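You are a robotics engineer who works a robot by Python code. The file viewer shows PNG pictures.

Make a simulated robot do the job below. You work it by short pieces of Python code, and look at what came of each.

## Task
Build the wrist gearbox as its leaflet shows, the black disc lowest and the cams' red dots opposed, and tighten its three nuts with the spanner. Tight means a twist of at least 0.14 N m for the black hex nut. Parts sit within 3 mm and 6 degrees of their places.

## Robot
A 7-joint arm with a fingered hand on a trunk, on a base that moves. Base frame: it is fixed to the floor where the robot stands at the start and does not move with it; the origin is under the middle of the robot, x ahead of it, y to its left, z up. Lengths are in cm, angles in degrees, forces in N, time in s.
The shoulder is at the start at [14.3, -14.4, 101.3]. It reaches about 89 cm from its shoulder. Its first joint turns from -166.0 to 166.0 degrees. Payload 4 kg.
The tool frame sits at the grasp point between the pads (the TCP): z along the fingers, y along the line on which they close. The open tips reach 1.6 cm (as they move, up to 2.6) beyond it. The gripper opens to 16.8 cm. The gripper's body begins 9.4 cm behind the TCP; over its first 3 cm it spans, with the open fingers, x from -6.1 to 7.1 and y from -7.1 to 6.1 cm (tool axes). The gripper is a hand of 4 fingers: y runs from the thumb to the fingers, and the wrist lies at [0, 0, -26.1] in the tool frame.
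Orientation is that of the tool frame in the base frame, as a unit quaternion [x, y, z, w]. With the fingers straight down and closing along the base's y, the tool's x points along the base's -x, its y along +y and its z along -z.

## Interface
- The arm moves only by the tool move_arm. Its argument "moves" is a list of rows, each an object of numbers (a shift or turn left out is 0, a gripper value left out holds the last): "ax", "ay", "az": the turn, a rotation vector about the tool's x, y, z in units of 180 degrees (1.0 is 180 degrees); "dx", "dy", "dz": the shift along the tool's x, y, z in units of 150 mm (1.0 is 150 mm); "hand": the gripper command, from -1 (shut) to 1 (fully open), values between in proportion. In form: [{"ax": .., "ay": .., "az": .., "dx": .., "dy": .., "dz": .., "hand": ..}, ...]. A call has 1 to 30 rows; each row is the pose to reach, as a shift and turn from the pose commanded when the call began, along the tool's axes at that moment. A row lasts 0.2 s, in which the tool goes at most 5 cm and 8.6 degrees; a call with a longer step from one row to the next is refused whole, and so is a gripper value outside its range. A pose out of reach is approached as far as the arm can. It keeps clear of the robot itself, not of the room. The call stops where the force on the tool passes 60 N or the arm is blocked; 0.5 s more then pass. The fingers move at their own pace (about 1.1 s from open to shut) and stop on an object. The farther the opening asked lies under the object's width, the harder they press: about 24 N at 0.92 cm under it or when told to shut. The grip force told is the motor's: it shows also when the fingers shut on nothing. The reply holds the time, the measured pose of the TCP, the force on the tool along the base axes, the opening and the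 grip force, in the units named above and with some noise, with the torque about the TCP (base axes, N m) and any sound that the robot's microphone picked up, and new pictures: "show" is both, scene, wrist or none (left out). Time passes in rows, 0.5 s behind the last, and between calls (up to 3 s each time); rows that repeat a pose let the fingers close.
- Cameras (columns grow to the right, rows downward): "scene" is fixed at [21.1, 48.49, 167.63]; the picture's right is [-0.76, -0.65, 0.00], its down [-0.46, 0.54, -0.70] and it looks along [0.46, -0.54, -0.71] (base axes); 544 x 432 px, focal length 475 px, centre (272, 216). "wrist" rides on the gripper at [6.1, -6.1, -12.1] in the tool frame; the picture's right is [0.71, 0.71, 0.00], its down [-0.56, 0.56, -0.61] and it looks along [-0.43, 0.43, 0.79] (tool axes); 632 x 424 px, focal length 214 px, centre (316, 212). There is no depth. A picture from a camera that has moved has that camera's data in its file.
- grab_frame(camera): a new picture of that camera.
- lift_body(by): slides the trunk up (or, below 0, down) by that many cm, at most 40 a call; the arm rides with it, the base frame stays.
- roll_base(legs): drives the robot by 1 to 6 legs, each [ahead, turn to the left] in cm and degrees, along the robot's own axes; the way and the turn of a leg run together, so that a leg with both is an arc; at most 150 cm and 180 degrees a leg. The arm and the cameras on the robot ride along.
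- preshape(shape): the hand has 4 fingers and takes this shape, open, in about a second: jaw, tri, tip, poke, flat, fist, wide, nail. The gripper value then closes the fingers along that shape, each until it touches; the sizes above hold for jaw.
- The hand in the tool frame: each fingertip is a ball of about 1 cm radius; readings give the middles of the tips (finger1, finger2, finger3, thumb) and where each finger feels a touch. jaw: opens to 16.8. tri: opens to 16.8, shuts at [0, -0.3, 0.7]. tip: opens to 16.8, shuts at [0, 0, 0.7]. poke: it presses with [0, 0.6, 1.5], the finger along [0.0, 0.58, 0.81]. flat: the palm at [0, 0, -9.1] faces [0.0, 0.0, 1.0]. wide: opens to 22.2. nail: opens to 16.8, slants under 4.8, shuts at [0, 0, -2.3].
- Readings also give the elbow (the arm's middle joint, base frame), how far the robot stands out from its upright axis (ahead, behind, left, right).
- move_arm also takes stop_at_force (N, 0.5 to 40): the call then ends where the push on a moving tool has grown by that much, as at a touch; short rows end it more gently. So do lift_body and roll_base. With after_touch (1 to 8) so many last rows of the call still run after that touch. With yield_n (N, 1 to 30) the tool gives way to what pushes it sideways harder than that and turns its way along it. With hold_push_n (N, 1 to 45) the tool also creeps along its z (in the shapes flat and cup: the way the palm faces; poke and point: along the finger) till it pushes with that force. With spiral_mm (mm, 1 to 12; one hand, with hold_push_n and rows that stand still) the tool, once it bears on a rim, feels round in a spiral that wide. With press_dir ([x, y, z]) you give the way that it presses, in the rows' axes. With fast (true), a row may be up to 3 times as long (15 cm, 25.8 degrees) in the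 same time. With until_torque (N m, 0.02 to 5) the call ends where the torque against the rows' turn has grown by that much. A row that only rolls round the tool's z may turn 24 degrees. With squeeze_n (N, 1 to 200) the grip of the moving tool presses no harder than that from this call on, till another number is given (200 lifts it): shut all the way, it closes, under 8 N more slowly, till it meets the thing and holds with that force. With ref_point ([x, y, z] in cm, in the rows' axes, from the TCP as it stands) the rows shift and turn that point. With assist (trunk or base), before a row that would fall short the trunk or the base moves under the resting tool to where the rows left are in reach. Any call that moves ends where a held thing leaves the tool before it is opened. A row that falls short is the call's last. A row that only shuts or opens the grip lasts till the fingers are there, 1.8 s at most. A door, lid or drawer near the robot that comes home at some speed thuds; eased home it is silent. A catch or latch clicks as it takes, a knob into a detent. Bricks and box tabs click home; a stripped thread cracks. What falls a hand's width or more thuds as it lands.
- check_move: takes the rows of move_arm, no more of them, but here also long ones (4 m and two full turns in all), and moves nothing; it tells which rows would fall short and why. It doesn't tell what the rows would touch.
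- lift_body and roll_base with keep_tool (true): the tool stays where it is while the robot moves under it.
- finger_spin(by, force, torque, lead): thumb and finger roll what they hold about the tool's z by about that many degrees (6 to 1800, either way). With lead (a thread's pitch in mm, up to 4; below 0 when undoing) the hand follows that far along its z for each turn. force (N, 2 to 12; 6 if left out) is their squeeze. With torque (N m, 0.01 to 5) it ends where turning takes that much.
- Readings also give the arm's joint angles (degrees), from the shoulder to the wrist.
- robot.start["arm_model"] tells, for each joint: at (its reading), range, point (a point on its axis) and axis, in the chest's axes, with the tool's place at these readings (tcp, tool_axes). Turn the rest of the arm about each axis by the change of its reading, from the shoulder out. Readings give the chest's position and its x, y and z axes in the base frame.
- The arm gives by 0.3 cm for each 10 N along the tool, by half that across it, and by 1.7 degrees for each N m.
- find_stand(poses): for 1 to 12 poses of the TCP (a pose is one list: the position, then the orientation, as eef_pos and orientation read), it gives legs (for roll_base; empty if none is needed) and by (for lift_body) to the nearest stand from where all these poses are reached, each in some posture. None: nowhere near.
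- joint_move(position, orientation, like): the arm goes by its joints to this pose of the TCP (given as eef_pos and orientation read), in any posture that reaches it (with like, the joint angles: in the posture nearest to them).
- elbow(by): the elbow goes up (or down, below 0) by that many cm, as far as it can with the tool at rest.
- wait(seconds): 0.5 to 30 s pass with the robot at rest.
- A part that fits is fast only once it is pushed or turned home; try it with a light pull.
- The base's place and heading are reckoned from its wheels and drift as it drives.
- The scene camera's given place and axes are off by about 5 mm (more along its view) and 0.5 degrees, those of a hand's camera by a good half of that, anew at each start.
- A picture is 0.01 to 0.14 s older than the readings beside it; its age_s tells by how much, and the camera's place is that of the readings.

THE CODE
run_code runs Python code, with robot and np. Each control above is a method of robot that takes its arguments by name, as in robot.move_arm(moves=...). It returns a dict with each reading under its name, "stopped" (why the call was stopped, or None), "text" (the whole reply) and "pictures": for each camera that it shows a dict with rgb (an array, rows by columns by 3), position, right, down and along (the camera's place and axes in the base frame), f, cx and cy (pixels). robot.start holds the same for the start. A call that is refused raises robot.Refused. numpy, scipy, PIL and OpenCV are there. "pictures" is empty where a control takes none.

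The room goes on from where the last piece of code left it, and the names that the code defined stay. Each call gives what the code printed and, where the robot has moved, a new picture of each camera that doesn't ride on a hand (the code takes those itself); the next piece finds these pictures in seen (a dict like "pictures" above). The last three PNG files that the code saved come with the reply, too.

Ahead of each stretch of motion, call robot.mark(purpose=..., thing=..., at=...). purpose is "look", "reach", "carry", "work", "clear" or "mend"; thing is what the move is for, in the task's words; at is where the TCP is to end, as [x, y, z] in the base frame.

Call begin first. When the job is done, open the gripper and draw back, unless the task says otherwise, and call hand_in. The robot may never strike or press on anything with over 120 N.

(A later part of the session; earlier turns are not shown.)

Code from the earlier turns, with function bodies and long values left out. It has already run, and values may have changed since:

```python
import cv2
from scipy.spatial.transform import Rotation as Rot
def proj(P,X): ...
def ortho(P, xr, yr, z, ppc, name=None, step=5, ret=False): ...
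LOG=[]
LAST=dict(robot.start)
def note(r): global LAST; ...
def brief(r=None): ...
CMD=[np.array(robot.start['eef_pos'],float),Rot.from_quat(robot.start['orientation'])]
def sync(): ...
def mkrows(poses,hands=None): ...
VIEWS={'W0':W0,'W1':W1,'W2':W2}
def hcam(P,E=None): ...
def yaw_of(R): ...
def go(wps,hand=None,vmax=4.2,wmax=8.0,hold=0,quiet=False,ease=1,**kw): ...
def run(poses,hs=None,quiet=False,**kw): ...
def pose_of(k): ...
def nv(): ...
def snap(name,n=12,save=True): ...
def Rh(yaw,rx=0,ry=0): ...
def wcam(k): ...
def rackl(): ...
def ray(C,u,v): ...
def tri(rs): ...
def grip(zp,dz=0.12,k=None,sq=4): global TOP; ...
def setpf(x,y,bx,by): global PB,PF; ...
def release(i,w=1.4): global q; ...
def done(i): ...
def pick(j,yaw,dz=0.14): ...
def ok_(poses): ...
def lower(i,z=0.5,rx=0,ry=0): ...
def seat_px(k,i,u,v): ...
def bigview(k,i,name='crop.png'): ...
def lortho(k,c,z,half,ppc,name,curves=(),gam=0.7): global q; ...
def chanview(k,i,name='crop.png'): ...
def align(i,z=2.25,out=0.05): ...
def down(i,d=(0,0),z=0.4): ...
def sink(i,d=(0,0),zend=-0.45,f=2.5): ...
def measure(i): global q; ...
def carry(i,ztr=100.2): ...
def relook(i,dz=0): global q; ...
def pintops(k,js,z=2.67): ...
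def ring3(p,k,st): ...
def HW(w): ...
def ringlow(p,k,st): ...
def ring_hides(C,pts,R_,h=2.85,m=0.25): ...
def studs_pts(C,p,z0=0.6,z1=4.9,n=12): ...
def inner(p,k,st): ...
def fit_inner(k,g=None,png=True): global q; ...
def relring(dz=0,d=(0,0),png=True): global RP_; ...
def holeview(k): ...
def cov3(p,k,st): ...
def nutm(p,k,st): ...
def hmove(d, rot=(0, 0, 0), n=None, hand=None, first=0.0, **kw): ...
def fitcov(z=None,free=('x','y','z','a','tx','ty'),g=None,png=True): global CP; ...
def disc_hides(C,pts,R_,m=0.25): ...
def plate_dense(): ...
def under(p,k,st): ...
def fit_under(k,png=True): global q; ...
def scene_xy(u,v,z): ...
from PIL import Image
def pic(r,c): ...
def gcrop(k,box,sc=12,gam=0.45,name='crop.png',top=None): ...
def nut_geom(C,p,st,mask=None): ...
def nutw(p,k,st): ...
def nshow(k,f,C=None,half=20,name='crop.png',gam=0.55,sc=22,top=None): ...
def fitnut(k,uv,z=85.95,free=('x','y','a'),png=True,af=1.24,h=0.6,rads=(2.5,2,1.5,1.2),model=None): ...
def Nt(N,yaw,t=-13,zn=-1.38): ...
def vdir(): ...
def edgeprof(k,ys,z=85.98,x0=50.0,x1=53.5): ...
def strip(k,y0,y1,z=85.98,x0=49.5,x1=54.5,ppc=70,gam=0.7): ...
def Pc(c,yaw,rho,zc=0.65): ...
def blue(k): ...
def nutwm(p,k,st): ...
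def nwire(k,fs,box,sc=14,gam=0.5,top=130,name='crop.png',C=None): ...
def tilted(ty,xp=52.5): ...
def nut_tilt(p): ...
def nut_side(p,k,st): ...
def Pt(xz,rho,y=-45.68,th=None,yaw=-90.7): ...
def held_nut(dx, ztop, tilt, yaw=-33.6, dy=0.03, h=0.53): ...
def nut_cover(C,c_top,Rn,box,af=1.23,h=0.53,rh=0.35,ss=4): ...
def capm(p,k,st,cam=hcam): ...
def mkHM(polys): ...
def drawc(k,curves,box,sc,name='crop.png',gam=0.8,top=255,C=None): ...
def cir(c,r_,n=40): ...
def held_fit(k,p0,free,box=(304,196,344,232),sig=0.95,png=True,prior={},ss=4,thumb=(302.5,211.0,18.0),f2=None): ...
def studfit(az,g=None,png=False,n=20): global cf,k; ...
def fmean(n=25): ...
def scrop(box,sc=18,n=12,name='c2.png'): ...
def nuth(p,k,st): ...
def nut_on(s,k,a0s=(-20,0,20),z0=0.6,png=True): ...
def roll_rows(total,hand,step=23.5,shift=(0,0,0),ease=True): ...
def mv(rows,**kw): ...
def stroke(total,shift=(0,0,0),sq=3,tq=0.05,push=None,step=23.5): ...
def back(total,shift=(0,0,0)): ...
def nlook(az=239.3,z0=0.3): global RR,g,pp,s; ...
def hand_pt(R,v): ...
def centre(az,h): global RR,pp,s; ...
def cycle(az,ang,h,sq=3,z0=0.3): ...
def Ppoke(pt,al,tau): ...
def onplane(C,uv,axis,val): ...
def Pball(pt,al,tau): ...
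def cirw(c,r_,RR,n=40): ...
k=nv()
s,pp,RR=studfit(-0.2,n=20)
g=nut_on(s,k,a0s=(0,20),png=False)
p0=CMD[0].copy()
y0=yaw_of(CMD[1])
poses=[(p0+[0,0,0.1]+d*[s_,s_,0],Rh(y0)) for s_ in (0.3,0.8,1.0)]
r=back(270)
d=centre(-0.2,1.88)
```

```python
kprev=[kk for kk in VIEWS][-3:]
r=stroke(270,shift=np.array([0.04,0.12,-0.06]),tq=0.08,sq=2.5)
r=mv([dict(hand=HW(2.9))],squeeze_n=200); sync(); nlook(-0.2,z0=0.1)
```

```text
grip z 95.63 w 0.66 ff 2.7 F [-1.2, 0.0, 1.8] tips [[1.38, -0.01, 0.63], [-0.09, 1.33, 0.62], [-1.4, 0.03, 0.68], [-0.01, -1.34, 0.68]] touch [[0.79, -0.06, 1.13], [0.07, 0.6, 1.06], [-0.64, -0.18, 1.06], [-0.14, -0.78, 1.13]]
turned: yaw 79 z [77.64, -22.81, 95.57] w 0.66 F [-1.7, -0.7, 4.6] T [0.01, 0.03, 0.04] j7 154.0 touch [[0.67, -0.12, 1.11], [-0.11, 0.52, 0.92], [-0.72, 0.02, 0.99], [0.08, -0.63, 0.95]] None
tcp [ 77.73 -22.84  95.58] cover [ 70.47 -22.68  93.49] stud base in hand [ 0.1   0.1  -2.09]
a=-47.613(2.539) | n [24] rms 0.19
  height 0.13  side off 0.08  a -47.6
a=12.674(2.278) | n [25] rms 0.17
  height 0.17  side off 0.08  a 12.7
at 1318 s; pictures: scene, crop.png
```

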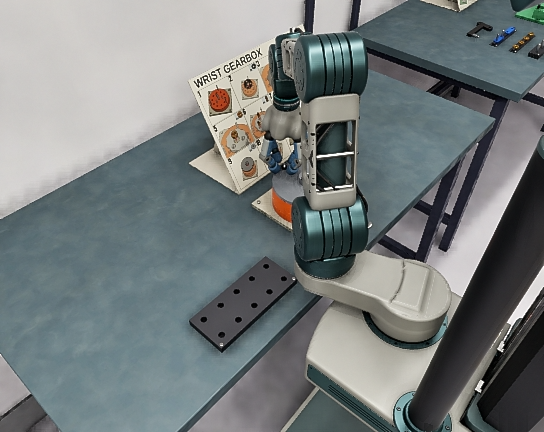

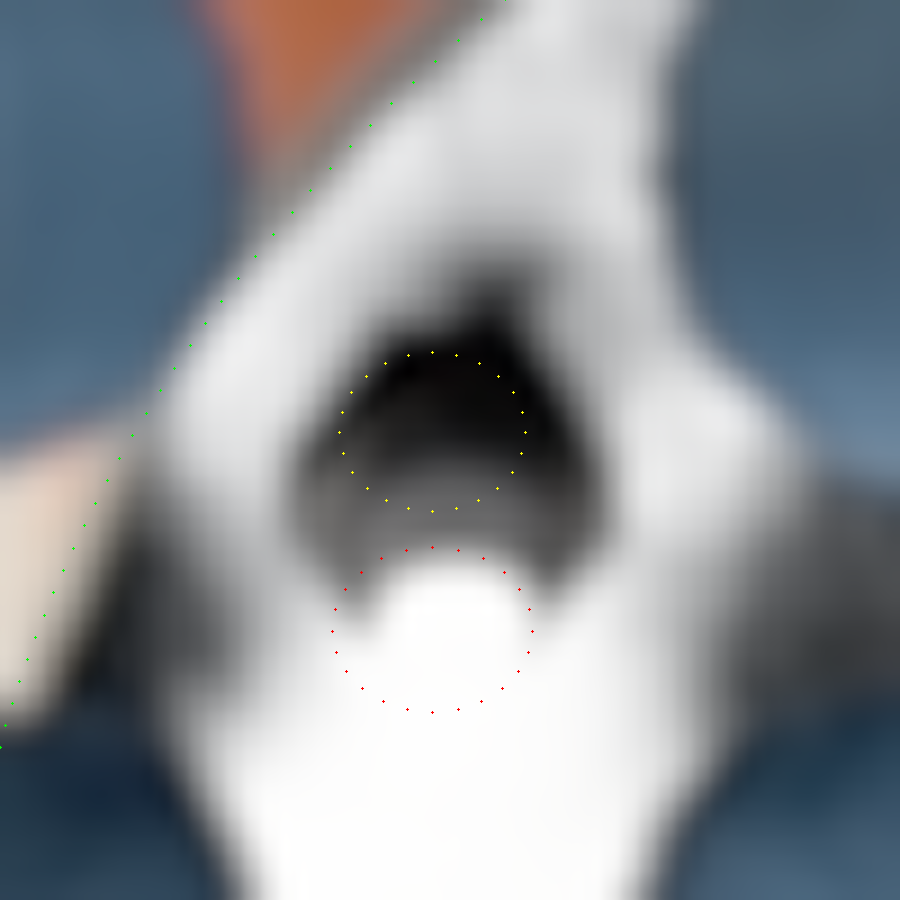

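```python
r=back(280); brief(r)
d=centre(-0.2,1.95); print(d); d=np.clip(np.where(np.abs(d)>0.06,d*0.7,0),[-0.2,-0.2,-0.08],[0.2,0.2,0.05])
r=stroke(280,shift=d,tq=0.08,sq=2.5)
r=mv([dict(hand=HW(2.9))],squeeze_n=200); sync(); nlook(-0.2,z0=0.05)
```

```text
t 1321.2 pos [77.68, -22.77, 95.37] yaw -0.9 tilt 0.4 F [1.2, -0.7, 0.4] T [0.04, 0.01, 0.01] w 2.98 ff 0.0 stop None q [16.8, 6.7, -0.4, 124.2, 0.5, 56.4, -111.4]
    joints allow a turn about the tool's z of: [300.0, -70.0]
    stops so far: 2, the hardest at 87 N
tcp [ 77.74 -22.75  95.38] cover [ 70.55 -22.6   93.38] stud base in hand [-0.01  0.12 -2.  ]
[ 0.02  0.09 -0.05]
grip z 95.4 w 0.99 ff 2.0 F [0.0, -0.1, 1.1] tips [[1.32, 0.04, 0.69], [0.07, 1.2, 0.72], [-1.3, -0.05, 0.64], [-0.01, -1.46, 0.57]] touch [[0.69, 0.13, 1.17], [-0.02, 0.64, 0.99], [-0.66, 0.15, 1.13], [0.01, -0.85, 1.03]]
turned: yaw 160 z [77.84, -22.8, 95.71] w 0.89 F [-2.8, -3.1, 0.3] T [-0.02, 0.03, -0.03] j7 75.1 touch [[0.34, -0.06, 0.66], [-0.06, 0.51, 0.89], [-0.44, 0.03, 0.77], None] stopped in row 11: the held thing left the tool; the commanded pose is now the measured one
tcp [ 77.92 -22.65  95.68] cover [ 70.46 -22.83  93.5 ] stud base in hand [ 0.2   0.29 -2.18]
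a=-33.116(2.200) | n [27] rms 0.29
  height 0.12  side off 0.04  a -33.1
a=26.591(2.170) | n [27] rms 0.28
  height 0.11  side off 0.04  a 26.6
at 1326 s; pictures: scene, crop.png
```

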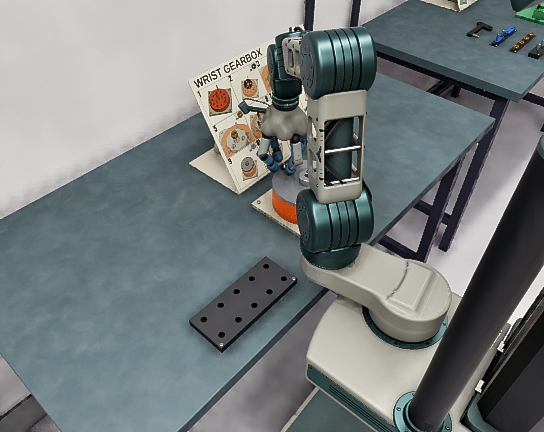

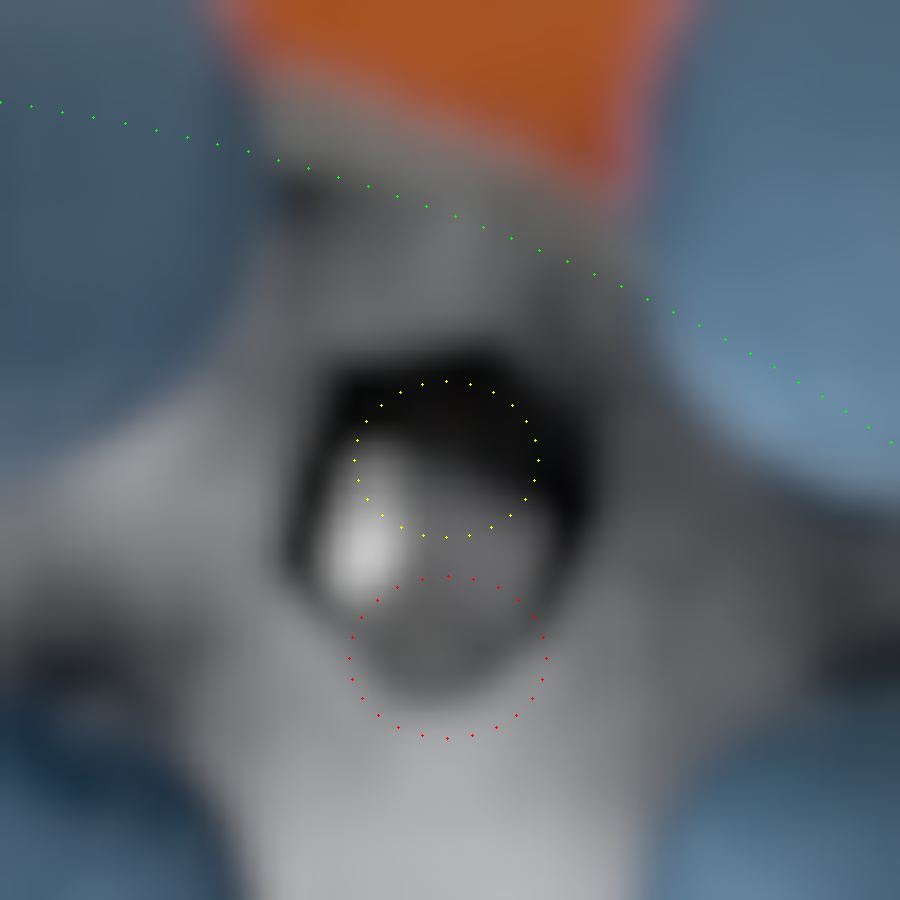

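```python
C=hcam(VIEWS[k])
def tip_height(k,uv,g,zc,Hs=1.47):
    C=hcam(VIEWS[k]); t=onplane(C,uv,2,zc+Hs)
    c=np.array([g['x'],g['y'],g['z']+0.265]); d=c-C['position']; tt=((t[:2]-C['position'][:2])@d[:2])/(d[:2]@d[:2]); c2=C['position']+tt*d
    return t,c2[2]-0.265-zc,np.hypot(*(c2[:2]-t[:2]))
print(tip_height(k,(292+437/18-0.5,165+655/18-0.5),g,s[2]))
print(k,len(VIEWS))
# list the recent views with pose
for kk in list(VIEWS)[-75:]:
    try:
        pp_,RR_=pose_of(kk); print(kk,np.round(pp_,1),round(float(np.degrees(np.arctan2(RR_[1,0],RR_[0,0])))),end=' | ')
    except Exception as e: pass
```

```text
(array([ 0.23,  0.2 , -0.71]), np.float64(0.17589663154920165), np.float64(0.041668189086032544))
W584 587
W510 [ 67.  -28.9  93.6] 0 | W511 [ 66.9 -28.8  97.7] 0 | W512 [ 66.8 -28.9  96.1] 0 | W513 [ 66.8 -28.9  96.1] 0 | W514 [ 66.8 -28.7  95.6] 180 | W515 [ 66.8 -28.9  95.4] 90 | W516 [ 66.9 -28.6  95.6] -3 | W517 [ 66.9 -28.8  95.6] 77 | W518 [ 66.8 -28.7  95.8] 77 | W519 [ 66.9 -28.8  95.9] 77 | W520 [ 66.8 -28.7  95.9] 37 | W521 [ 67.  -28.8  95.6] 77 | W522 [ 66.8 -28.8  95.7] 37 | W523 [ 66.9 -28.7  95.6] 77 | W524 [ 66.8 -28.7  95.4] -73 | W525 [ 66.9 -29.   95.5] 92 | W526 [63.9 30.  92.6] 180 | W527 [58.8 29.8 91.8] 180 | W528 [58.9 30.  85.9] -177 | W529 [59.1 29.8 84.9] -177 | W530 [59.1 29.8 84.9] -177 | W531 [59.  29.8 84.9] -177 | W532 [58.9 29.8 85.7] -177 | W533 [ 67.1 -16.5  96. ] -160 | W534 [ 67.  -16.2  94.8] -160 | W535 [ 67.2 -16.4  94.2] -160 | W536 [ 67.2 -16.3  93.9] -160 | W537 [ 67.1 -16.3  93.3] -160 | W538 [ 66.9 -16.4  97.8] -160 | W539 [ 66.9 -16.4  97.8] -160 | W540 [ 66.9 -16.5  95.6] -160 | W541 [ 66.8 -16.4  95.7] 70 | W542 [ 66.9 -16.4  95.6] 25 | W543 [ 67.  -16.3  95.5] 70 | W544 [ 66.9 -16.3  95.4] 26 | W545 [ 66.8 -16.4  95.5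] 70 | W546 [ 67.1 -16.4  95.6] 25 | W547 [ 66.9 -16.4  95.5] 70 | W548 [ 66.9 -16.4  95.5] 25 | W549 [ 67.  -16.2  95.6] 70 | W550 [ 67.1 -16.4  95.4] 11 | W551 [ 67.  -16.4  95.6] 70 | W552 [100.9   3.5  99.1] 52 | W553 [111.5 -10.7  90.3] 54 | W554 [111.5 -10.7  88.1] 54 | W555 [109.   -9.   88.1] 54 | W556 [86.6 13.  88. ] 54 | W557 [58.3 28.2 88. ] 54 | W558 [58.8 28.  92. ] 0 | W559 [58.7 28.2 86. ] 14 | W560 [58.7 28.2 85.1] 14 | W561 [ 77.7 -22.7  96.3] -68 | W562 [ 77.7 -23.   94.5] -68 | W563 [ 77.8 -23.   94. ] -68 | W564 [ 77.8 -23.   94. ] -68 | W565 [ 77.7 -23.   93.8] -68 | W566 [ 77.8 -22.9  93.5] -68 | W567 [ 77.8 -22.9  98. ] -46 | W568 [ 77.9 -22.9  97.9] -46 | W569 [ 77.9 -22.7  95.7] 22 | W570 [ 77.8 -22.5  95.6] 70 | W571 [ 77.7 -22.6  95.5] 25 | W572 [ 77.7 -22.8  95.6] 70 | W573 [ 77.8 -22.6  95.4] 25 | W574 [ 77.7 -22.7  95.6] 69 | W575 [ 77.4 -23.1  95.4] 24 | W576 [ 78.6 -22.3  95.5] -65 | W577 [ 78.6 -22.3  95.5] -65 | W578 [ 77.7 -22.7  95.5] -66 | W579 [ 77.7 -22.7  95.5] -66 | W580 [ 77.7 -22.7  95.6] 79 | W581 [ 77.8 -22.8  95.5] -11 | W582 [ 77.7 -22.8  95.6] 79 | W583 [ 77.7 -22.7  95.4] -1 | W584 [ 77.9 -22.6  95.7] 161 |
at 1326 s; pictures: none, as the robot has not moved
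```

```python
def tile(ks,box=(300,172,336,208),sc=12,gam=0.6,cols=4,name='crop.png'):
    ims=[]
    for kk in ks:
        im=VIEWS[kk]['rgb'][box[1]:box[3],box[0]:box[2]].astype(float)
        im=np.clip(im/max(im.max(),1),0,1)**gam*255
        im=cv2.resize(im,None,fx=sc,fy=sc,interpolation=cv2.INTER_CUBIC).clip(0,255).astype(np.uint8)
        im=np.ascontiguousarray(im); cv2.putText(im,kk,(4,16),cv2.FONT_HERSHEY_SIMPLEX,0.6,(255,255,0),1)
        ims.append(im)
    while len(ims)%cols: ims.append(np.zeros_like(ims[0]))
    Image.fromarray(np.vstack([np.hstack(ims[i:i+cols]) for i in range(0,len(ims),cols)])).save(name)
tile(['W513','W523','W524','W525','W540','W549','W550','W551','W569','W578','W583','W584'],sc=9)
```

```text
at 1326 s; pictures: crop.png
```

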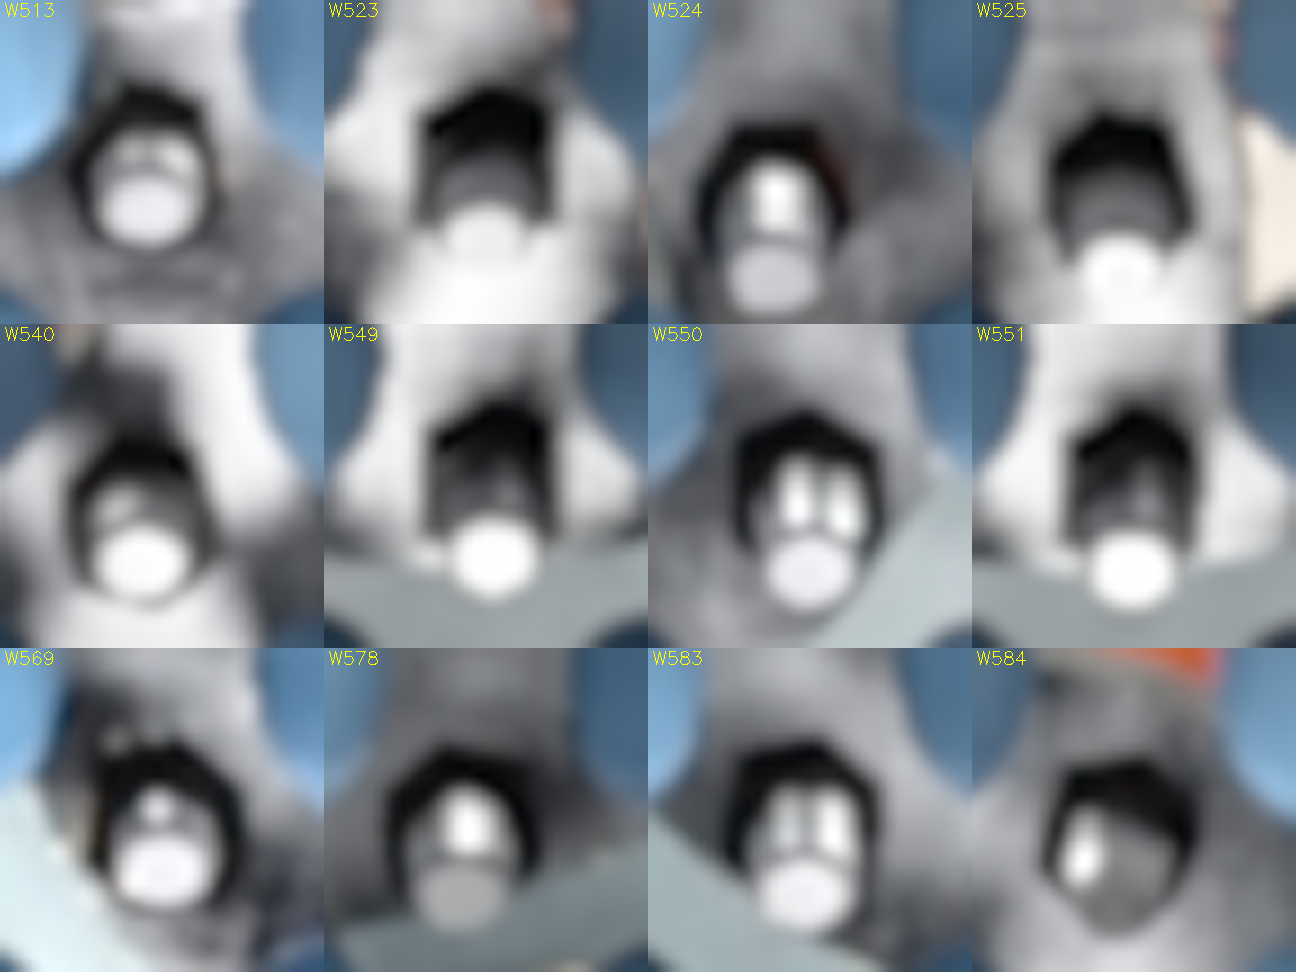

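```python
d0=RR@np.array([s[0],s[1],0.0]); print(d0)
r=back(185,shift=d0*0.7+[0,0,-0.1]); brief(r)
d=centre(-0.2,1.9); print(d); d=np.clip(np.where(np.abs(d)>0.06,d*0.7,0),[-0.2,-0.2,-0.12],[0.2,0.2,0.05])
r=stroke(240,shift=d,tq=0.08,sq=2.5,step=14)
r=mv([dict(hand=HW(2.9))],squeeze_n=200); sync(); nlook(-0.2,z0=0.05)
tile(['W549','W551','W582',k],sc=9)
```

```text
[-0.28 -0.21  0.  ]
t 1328.9 pos [77.82, -22.71, 95.6] yaw -14.0 tilt 0.1 F [-0.1, 0.9, -0.6] T [0.03, 0.0, -0.02] w 2.98 ff 0.0 stop None q [17.2, 6.4, -0.4, 124.0, 0.2, 56.6, -98.0]
    joints allow a turn about the tool's z of: [280.0, -80.0]
    stops so far: 2, the hardest at 87 N
tcp [ 77.84 -22.73  95.63] cover [ 70.63 -22.57  93.5 ] stud base in hand [-0.06  0.12 -2.13]
[-0.01  0.09 -0.23]
grip z 95.58 w 0.82 ff 2.6 F [0.2, 0.5, 2.1] tips [[1.36, 0.03, 0.54], [-0.03, 1.04, 0.56], [-1.06, -0.05, 0.63], [-0.01, -1.32, 0.65]] touch [[0.6, 0.01, 0.97], [0.19, 0.48, 1.11], [-0.45, -0.07, 1.07], [-0.01, -0.62, 0.79]]
turned: yaw 106 z [77.72, -22.84, 95.59] w 0.83 F [-2.4, -1.6, 2.7] T [-0.04, 0.07, 0.03] j7 128.3 touch [[0.51, -0.04, 0.85], [0.0, 0.46, 0.95], [-0.51, 0.02, 0.94], [0.05, -0.55, 0.69]] None
tcp [ 77.68 -22.72  95.61] cover [ 70.47 -22.78  93.68] stud base in hand [-0.09  0.05 -1.93]
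a=-39.380(2.275) | n [26] rms 0.22
  height 0.11  side off 0.03  a -39.4
a=19.903(2.328) | n [26] rms 0.21
  height 0.12  side off 0.03  a 19.9
at 1336 s; pictures: scene, crop.png
```

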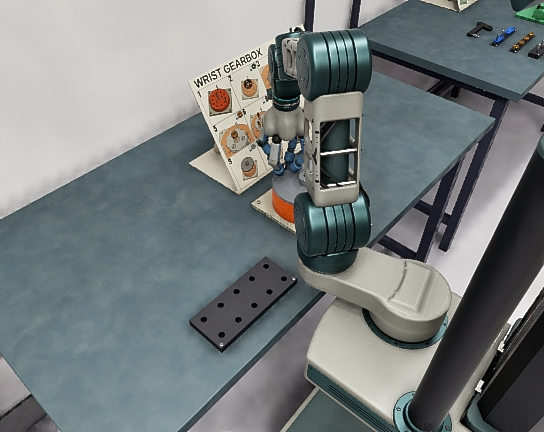

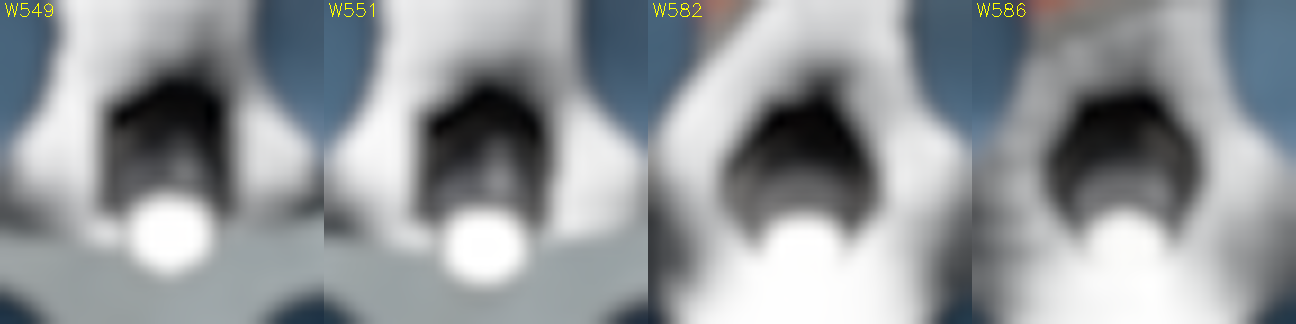

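```python
P=VIEWS[k]
im=np.uint8(P['rgb'].clip(0,255)).copy(); C=hcam(P)
im=cv2.resize(im,None,fx=2,fy=2,interpolation=cv2.INTER_CUBIC)
print({a:np.round(C[a],3) for a in ('position','right','down','along','f','cx','cy')})
for dirn,col in (((1,1),(255,0,0)),((1,-1),(0,255,0)),((-1,1),(0,0,255)),((-1,-1),(255,255,0))):
    for L in range(2,14):
        q=proj(C,np.array([[dirn[0]*L/2**.5,dirn[1]*L/2**.5,-0.7]]))[0]*2
        if np.all(np.abs(q)<3000): cv2.circle(im,(int(q[0]),int(q[1])),3 if L%5 else 6,col,-1)
Image.fromarray(im).save('w.png')
# which views show the spanner best
best=[]
for kk,P_ in VIEWS.items():
    try:
        Cw=wcam(kk)
    except Exception as e: continue
    pts=np.array([[55.95,-11.8,86.3],[55.5,-19.5,86.3],[55,-27,86.3]])
    dd=(pts-Cw['position'])@np.array(Cw['along']); q=proj(Cw,pts)
    ok=(dd>0)&(q[:,0]>5)&(q[:,0]<627)&(q[:,1]>5)&(q[:,1]<300)
    if ok.any(): best.append((round(float(dd[ok].mean()),1),kk,ok.astype(int).tolist(),np.round(q).astype(int).tolist()))
best.sort(); 
for b in best[:25]: print(b)
```

```text
{'position': array([-6.1, -6.1, 12.1]), 'right': array([-0.71,  0.71,  0.  ]), 'down': array([0.56, 0.56, 0.61]), 'along': array([ 0.43,  0.43, -0.79]), 'f': np.float64(213.8), 'cx': np.float64(316.0), 'cy': np.float64(212.0)}
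(9.9, 'W27', [0, 0, 1], [[1013, -151], [725, -54], [518, 15]])
(10.6, 'W11', [0, 0, 1], [[749, 144], [681, 98], [595, 38]])
(10.6, 'W353', [1, 0, 0], [[357, 162], [378, -111], [1354, -12065]])
(10.6, 'W354', [1, 0, 0], [[357, 161], [377, -114], [1434, -13199]])
(11.2, 'W355', [1, 0, 0], [[351, 154], [361, -98], [508, -3260]])
(11.6, 'W356', [1, 0, 0], [[348, 151], [355, -89], [428, -2320]])
(11.9, 'W363', [1, 0, 0], [[144, 35], [-1, 24], [-150, 11]])
(11.9, 'W364', [1, 0, 0], [[144, 35], [-1, 24], [-150, 11]])
(12.2, 'W326', [1, 0, 0], [[131, 42], [-21, 15], [-191, -16]])
(12.2, 'W327', [1, 0, 0], [[132, 42], [-21, 16], [-190, -15]])
(12.2, 'W362', [1, 1, 0], [[149, 34], [9, 24], [-134, 12]])
(12.3, 'W346', [1, 1, 0], [[377, 176], [448, 35], [650, -359]])
(12.4, 'W325', [1, 0, 0], [[137, 45], [-13, 19], [-179, -11]])
(12.4, 'W340', [1, 0, 0], [[60, 36], [-94, 9], [-264, -21]])
(12.4, 'W341', [1, 0, 0], [[60, 36], [-95, 10], [-266, -21]])
(12.4, 'W348', [1, 1, 0], [[375, 174], [438, 31], [620, -376]])
(12.5, 'W345', [1, 1, 0], [[376, 175], [445, 36], [638, -342]])
(12.6, 'W352', [1, 0, 0], [[354, 146], [368, -65], [450, -1222]])
(12.6, 'W55', [1, 0, 0], [[485, 6], [361, -33], [218, -80]])
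(12.7, 'W26', [0, 0, 1], [[828, -87], [632, -22], [479, 27]])
(12.7, 'W347', [1, 1, 0], [[376, 172], [443, 35], [626, -328]])
(12.9, 'W21', [0, 0, 1], [[752, 146], [643, 135], [530, 123]])
(12.9, 'W344', [1, 1, 0], [[373, 172], [439, 38], [611, -308]])
(12.9, 'W56', [1, 0, 0], [[479, 11], [357, -27], [218, -72]])
(13.1, 'W15', [0, 0, 1], [[736, 159], [634, 145], [526, 129]])
at 1336 s; pictures: w.png
```

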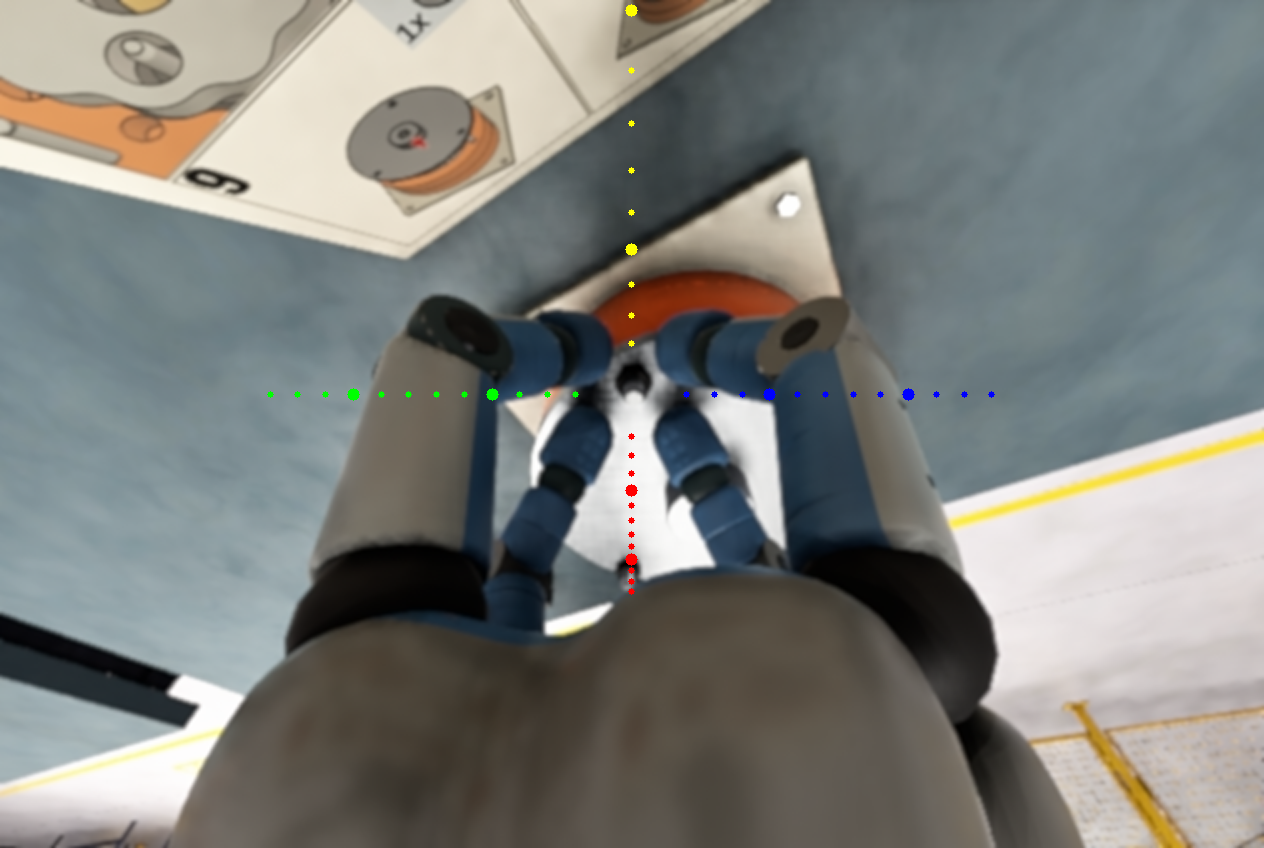

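```python
rows_=[]
for kk in ('W27','W21','W346','W353'):
    rows_.append(ortho(wcam(kk),(52.5,58.5),(-30,-9),86.35,55,step=1))
Image.fromarray(np.vstack(rows_)).save('o.png')
```

```text
at 1336 s; pictures: o.png
```

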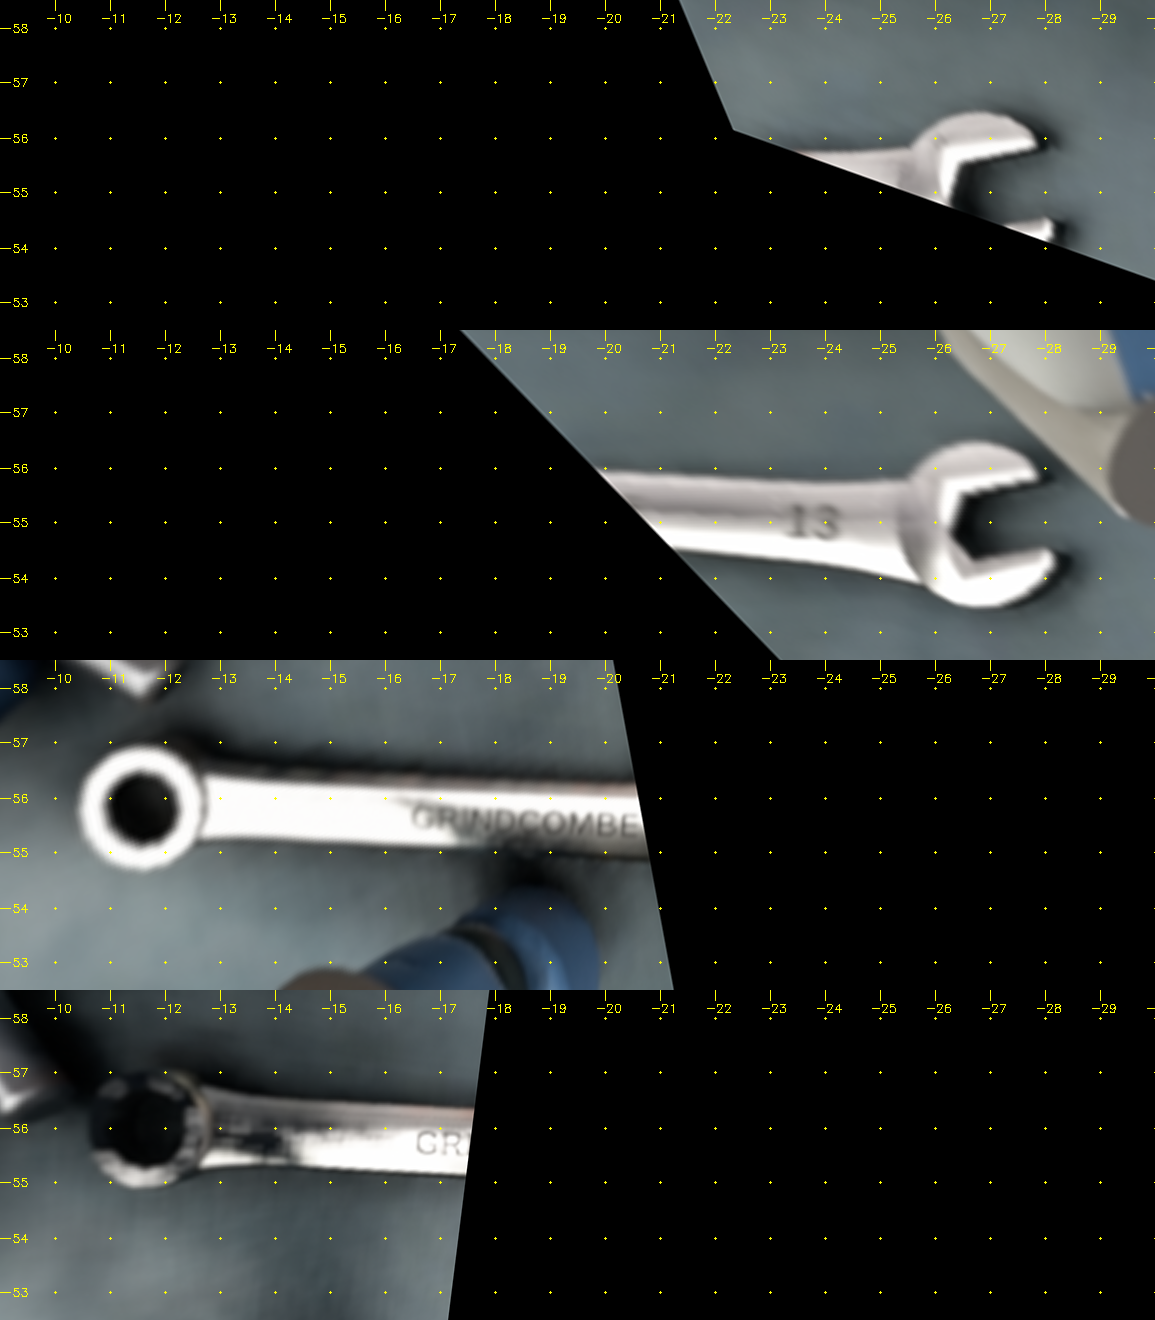

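```python
print(LAST['text'])
print(robot.check_move(moves=mkrows([(CMD[0]+[0,0,4],CMD[1]),(np.array([55.5,-19.8,99.0]),CMD[1]),(np.array([55.5,-19.8,87.8]),CMD[1])]))['text'])
print(robot.find_stand(poses=[list(np.r_[[55.5,-19.5,87.7],Rh(42).as_quat()]),list(np.r_[[83,-29,95],Rh(-95).as_quat()]),list(np.r_[[66,-8,95],Rh(50).as_quat()])]))
```

```text
t: 1336.2
eef_pos: [77.71, -22.85, 95.59]
orientation: [0.797, -0.604, -0.005, 0.001]
ft_force: [-0.7, 0.2, 0.5]
mean force: [-0.48, -0.32, 0.53]
ft_torque: [0.03, 0.0, 0.0]
grip_width: 2.92
finger_force: 0.1
shape: wide
fingertips: [[2.27, 0.01, 0.69], [-0.06, 2.39, 0.72], [-2.35, 0.15, 0.68], [-0.02, -2.38, 0.59]]
joint angles: [-12.4, 49.8, 7.7, 114.2, 0.3, 58.5, 128.3]
elbow: [56.71, -7.72, 133.59]
joints allow a turn about the tool's z of: [40.0, -320.0]
trunk travel left (down, up): [-56.7, 2.3]
robot x, y, heading: [28.75, -7.89, 1.6]
stands out: [58.5, 26.3, 26.7, 26.7]
chest position: [28.76, -7.55, 108.28]
chest axes: [[0.9996, 0.0299, 0.0], [-0.0299, 0.9996, 0.0], [0.0, 0.0, 1.0]]
stops so far: 2, the hardest at 87 N
every row is in reach
fingertips at the last pose, as now bent (base frame): [[56.3, -22.0, 86.9], [53.3, -20.4, 86.9], [55.0, -17.5, 86.9], [57.9, -19.1, 87.0]]
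{'stopped': None, 'text': 'legs: []\nby: 0.0', 'legs': [], 'by': 0.0, 'pictures': {}}
at 1336 s; pictures: scene
```

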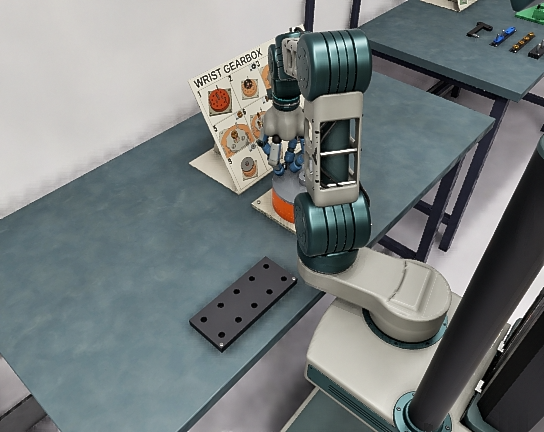

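```python
robot.mark(purpose='reach', thing='spanner', at=[55.5,-19.5,88.0])
y0=yaw_of(CMD[1]); tot=-(360+42-y0); print(y0,tot)
n=14; w_=np.ones(n); w_[0]=w_[-1]=0.5; cum=np.cumsum(w_)/w_.sum()
rows=[dict(az=float(tot*c/180),dz=float(-0.26*(i+1)/15),hand=HW(2.9)) for i,c in enumerate(cum)]
r=mv(rows,squeeze_n=200); sync(); brief(r)
k=nv(); snap(k,n=10,save=False)
if not r['stopped'] and r['eef_pos'][2]>98.6:
    r=robot.roll_base(legs=[[-20,0]]); note(r); sync(); brief(r); print(r['text'])
    k=nv(); snap(k,n=20,save=False); P=VIEWS[k]
    Image.fromarray(np.uint8(P['rgb'].clip(0,255))).resize((1264,848),Image.LANCZOS).save('w.png')
```

```text
105.68873045427019 -296.31126954572983
Traceback (most recent call last):
  File "code710", line 5, in <module>
    r=mv(rows,squeeze_n=200); sync(); brief(r)
  File "code635", line 3, in mv
    r=robot.move_arm(moves=rows,**kw); note(r); return r
Refused: row 1 steps farther than a row can; nothing moved
at 1336 s; pictures: scene
```

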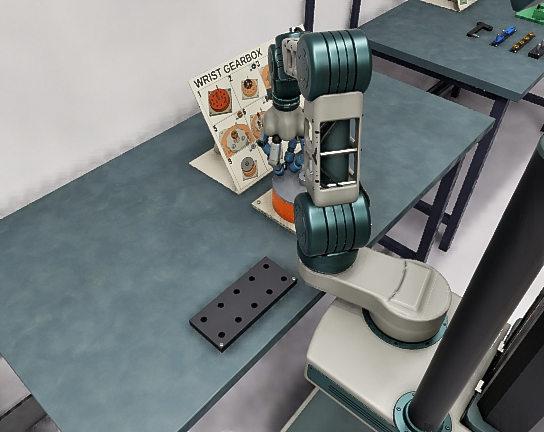

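```python
angs=[4,12,20.3]; zs=[0.7,1.9,2.9]
rest=abs(tot)-angs[-1]; n=13; w_=np.ones(n); w_[0]=0.7; w_[-1]=0.45; cum=np.cumsum(w_)/w_.sum()
angs+=list(angs[-1]+rest*cum); zs+=[2.9+0.1*(i+1) for i in range(n)]
rows=[dict(az=float(-a/180),dz=float(-z/15),hand=HW(2.9)) for a,z in zip(angs,zs)]
r=mv(rows,squeeze_n=200); sync(); brief(r)
k=nv(); snap(k,n=10,save=False)
if not r['stopped'] and r['eef_pos'][2]>98.6:
    r=robot.roll_base(legs=[[-20,0]]); note(r); sync(); brief(r); print(r['text'])
    k=nv(); snap(k,n=20,save=False); P=VIEWS[k]
    Image.fromarray(np.uint8(P['rgb'].clip(0,255))).resize((1264,848),Image.LANCZOS).save('w.png')
```

```text
t 1339.8 pos [77.69, -22.83, 99.59] yaw 42.5 tilt 0.3 F [1.1, 0.0, -0.1] T [0.0, 0.02, -0.02] w 2.93 ff 0.0 stop None q [28.7, -11.8, -3.8, 119.0, 0.5, 64.9, -148.1]
    joints allow a turn about the tool's z of: [340.0, -30.0]
    stops so far: 2, the hardest at 87 N
t 1341.5 pos [57.71, -23.25, 99.6] yaw 42.1 tilt 0.3 F [-0.6, -0.7, -0.8] T [-0.01, 0.03, 0.02] w 2.93 ff 0.0 stop None q [28.6, -11.7, -3.8, 119.0, 0.4, 64.8, -147.7]
    stops so far: 2, the hardest at 87 N
t: 1341.5
eef_pos: [57.71, -23.25, 99.6]
orientation: [-0.359, 0.933, -0.002, -0.002]
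ft_force: [-0.6, -0.7, -0.8]
ft_torque: [-0.01, 0.03, 0.02]
grip_width: 2.93
finger_force: 0.0
shape: wide
fingertips: [[2.27, 0.01, 0.69], [-0.06, 2.39, 0.72], [-2.35, 0.15, 0.68], [-0.02, -2.38, 0.59]]
joint angles: [28.6, -11.7, -3.8, 119.0, 0.4, 64.8, -147.7]
elbow: [31.26, -15.79, 134.57]
trunk travel left (down, up): [-56.7, 2.3]
robot x, y, heading: [8.8, -7.95, 1.8]
stands out: [54.9, 25.5, 26.7, 28.1]
chest position: [8.8, -8.08, 108.27]
chest axes: [[0.9996, 0.0294, -0.0008], [-0.0294, 0.9996, 0.0], [0.0008, 0.0, 1.0]]
stops so far: 2, the hardest at 87 N
at 1341 s; pictures: scene, w.png
```

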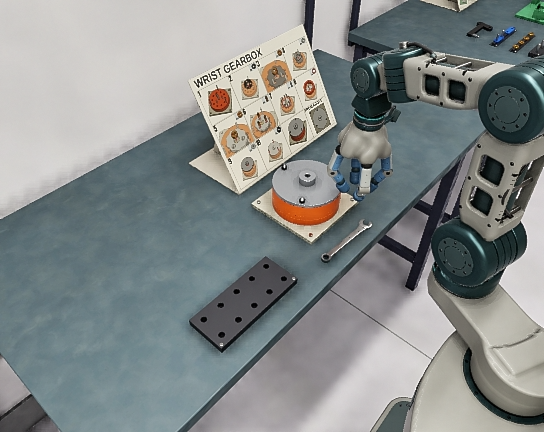

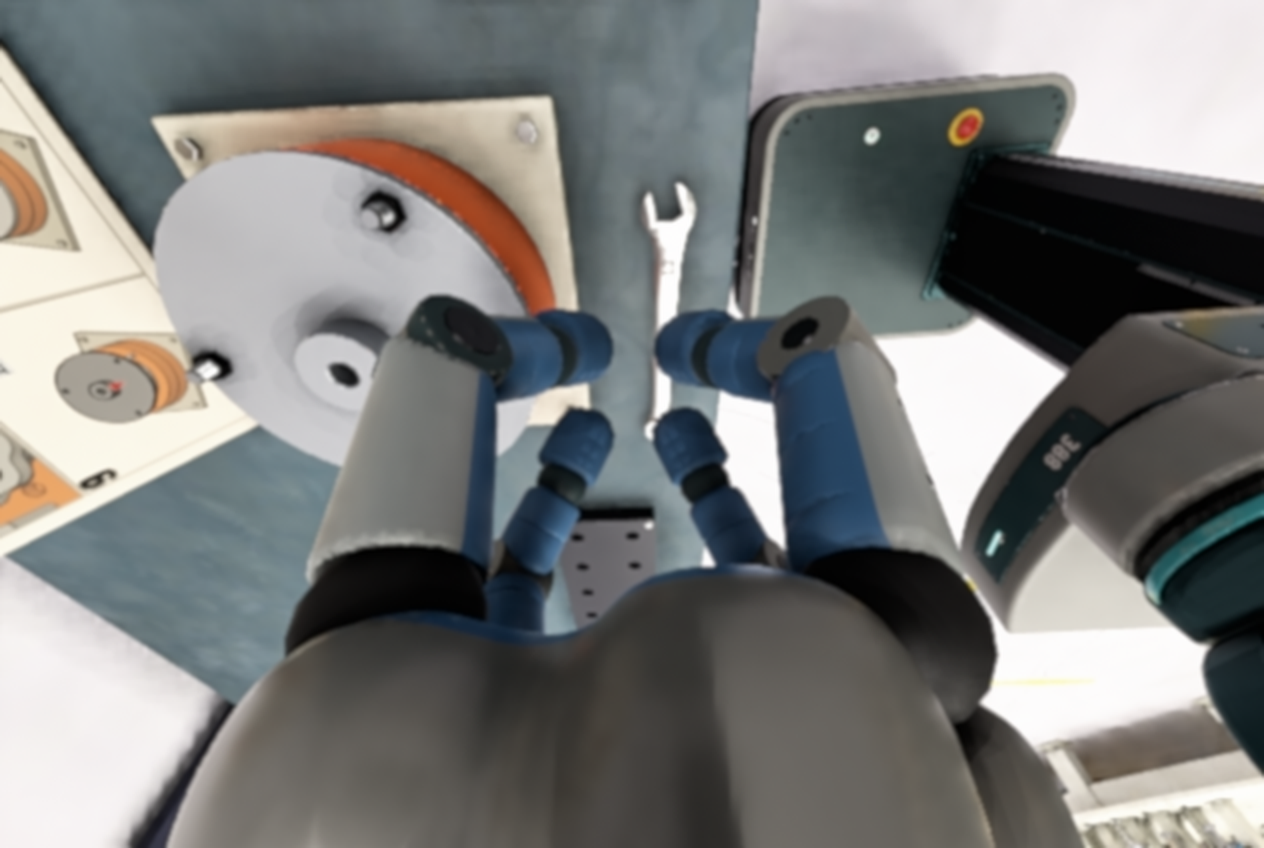

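```python
kS1=k
a=ortho(wcam(k),(51,62),(-34,-9),86.4,45,step=1); Image.fromarray(a).save('o.png')
s,pp,RR=studfit(239.3,n=20)
```

```text
tcp [ 57.74 -23.18  99.63] cover [ 70.55 -22.54  93.6 ] stud base in hand [  3.11 -10.21  -6.03]
at 1341 s; pictures: o.png
```

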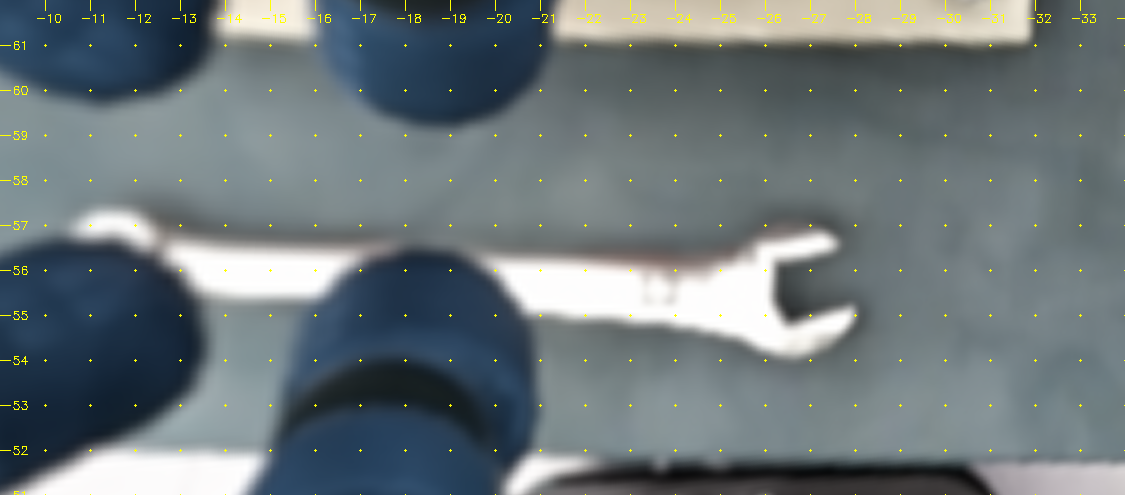

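```python
C=hcam(VIEWS[kS1])
for x in (-1.0,-1.15,-1.3):
    print('thumb knuckle',x,np.round(onplane(C,(466/2,329/2),0,x),2),'outer',np.round(onplane(C,(420/2,305/2),0,x),2),np.round(onplane(C,(440/2,296/2),0,x),2))
print('thumb link outer edge', [np.round(onplane(C,(u/2,v/2),0,0.3),2) for u,v in ((388,345),(350,460),(310,570),(288,645))])
print('thumb link inner edge', [np.round(onplane(C,(u/2,v/2),0,-0.5),2) for u,v in ((497,380),(492,570))])
print('distal', [np.round(onplane(C,(u/2,v/2),0,0),2) for u,v in ((520,318),(560,310),(610,345),(590,378),(520,398))])
```

```text
thumb knuckle -1.0 [-1.   -5.79  4.02] outer [-1.   -6.68  4.31] [-1.   -6.54  3.6 ]
thumb knuckle -1.15 [-1.15 -5.8   4.26] outer [-1.15 -6.67  4.54] [-1.15 -6.53  3.85]
thumb knuckle -1.3 [-1.3  -5.81  4.49] outer [-1.3  -6.65  4.77] [-1.3  -6.52  4.1 ]
thumb link outer edge [array([ 0.3 , -6.73,  4.23]), array([ 0.3 , -6.  ,  7.11]), array([ 0.3 , -5.59,  8.89]), array([ 0.3 , -5.34,  9.76])]
thumb link inner edge [array([-0.5 , -4.67,  4.14]), array([-0.5 , -3.53,  8.31])]
distal [array([ 0.  , -4.7 ,  0.15]), array([ 0.  , -3.59, -2.29]), array([-0.  , -1.21, -2.9 ]), array([ 0.  , -1.91,  0.33]), array([ 0.  , -3.86,  3.48])]
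at 1341 s; pictures: none, as the robot has not moved
```

```python
R1=Rh(42.6)
r=go([(np.array([55.9,-19.3,96.5]),R1),(np.array([55.8,-18.8,93.0]),R1),(np.array([55.8,-18.8,89.6]),R1)],hand=HW(3.4),vmax=2.6)
k=nv(); snap(k,n=30,save=False); P=VIEWS[k]; kS2=k
Image.fromarray(np.uint8(P['rgb'].clip(0,255))).resize((1264,848),Image.LANCZOS).save('w.png')
a=ortho(wcam(k),(52.5,59.5),(-30,-9),86.4,60,step=1); Image.fromarray(a).save('o.png')
print(pose_of(k)[0])
```

```text
t 1343.2 pos [55.79, -18.71, 89.61] yaw 42.5 tilt 0.2 F [-0.3, 0.7, 1.0] T [-0.01, 0.03, -0.01] w 3.46 ff 0.1 stop None q [25.1, -14.0, 1.5, 136.3, -0.3, 42.2, -141.9]
    joints allow a turn about the tool's z of: [340.0, -40.0]
    stops so far: 2, the hardest at 87 N
[ 55.79 -18.65  89.55]
at 1343 s; pictures: scene, w.png, o.png
```

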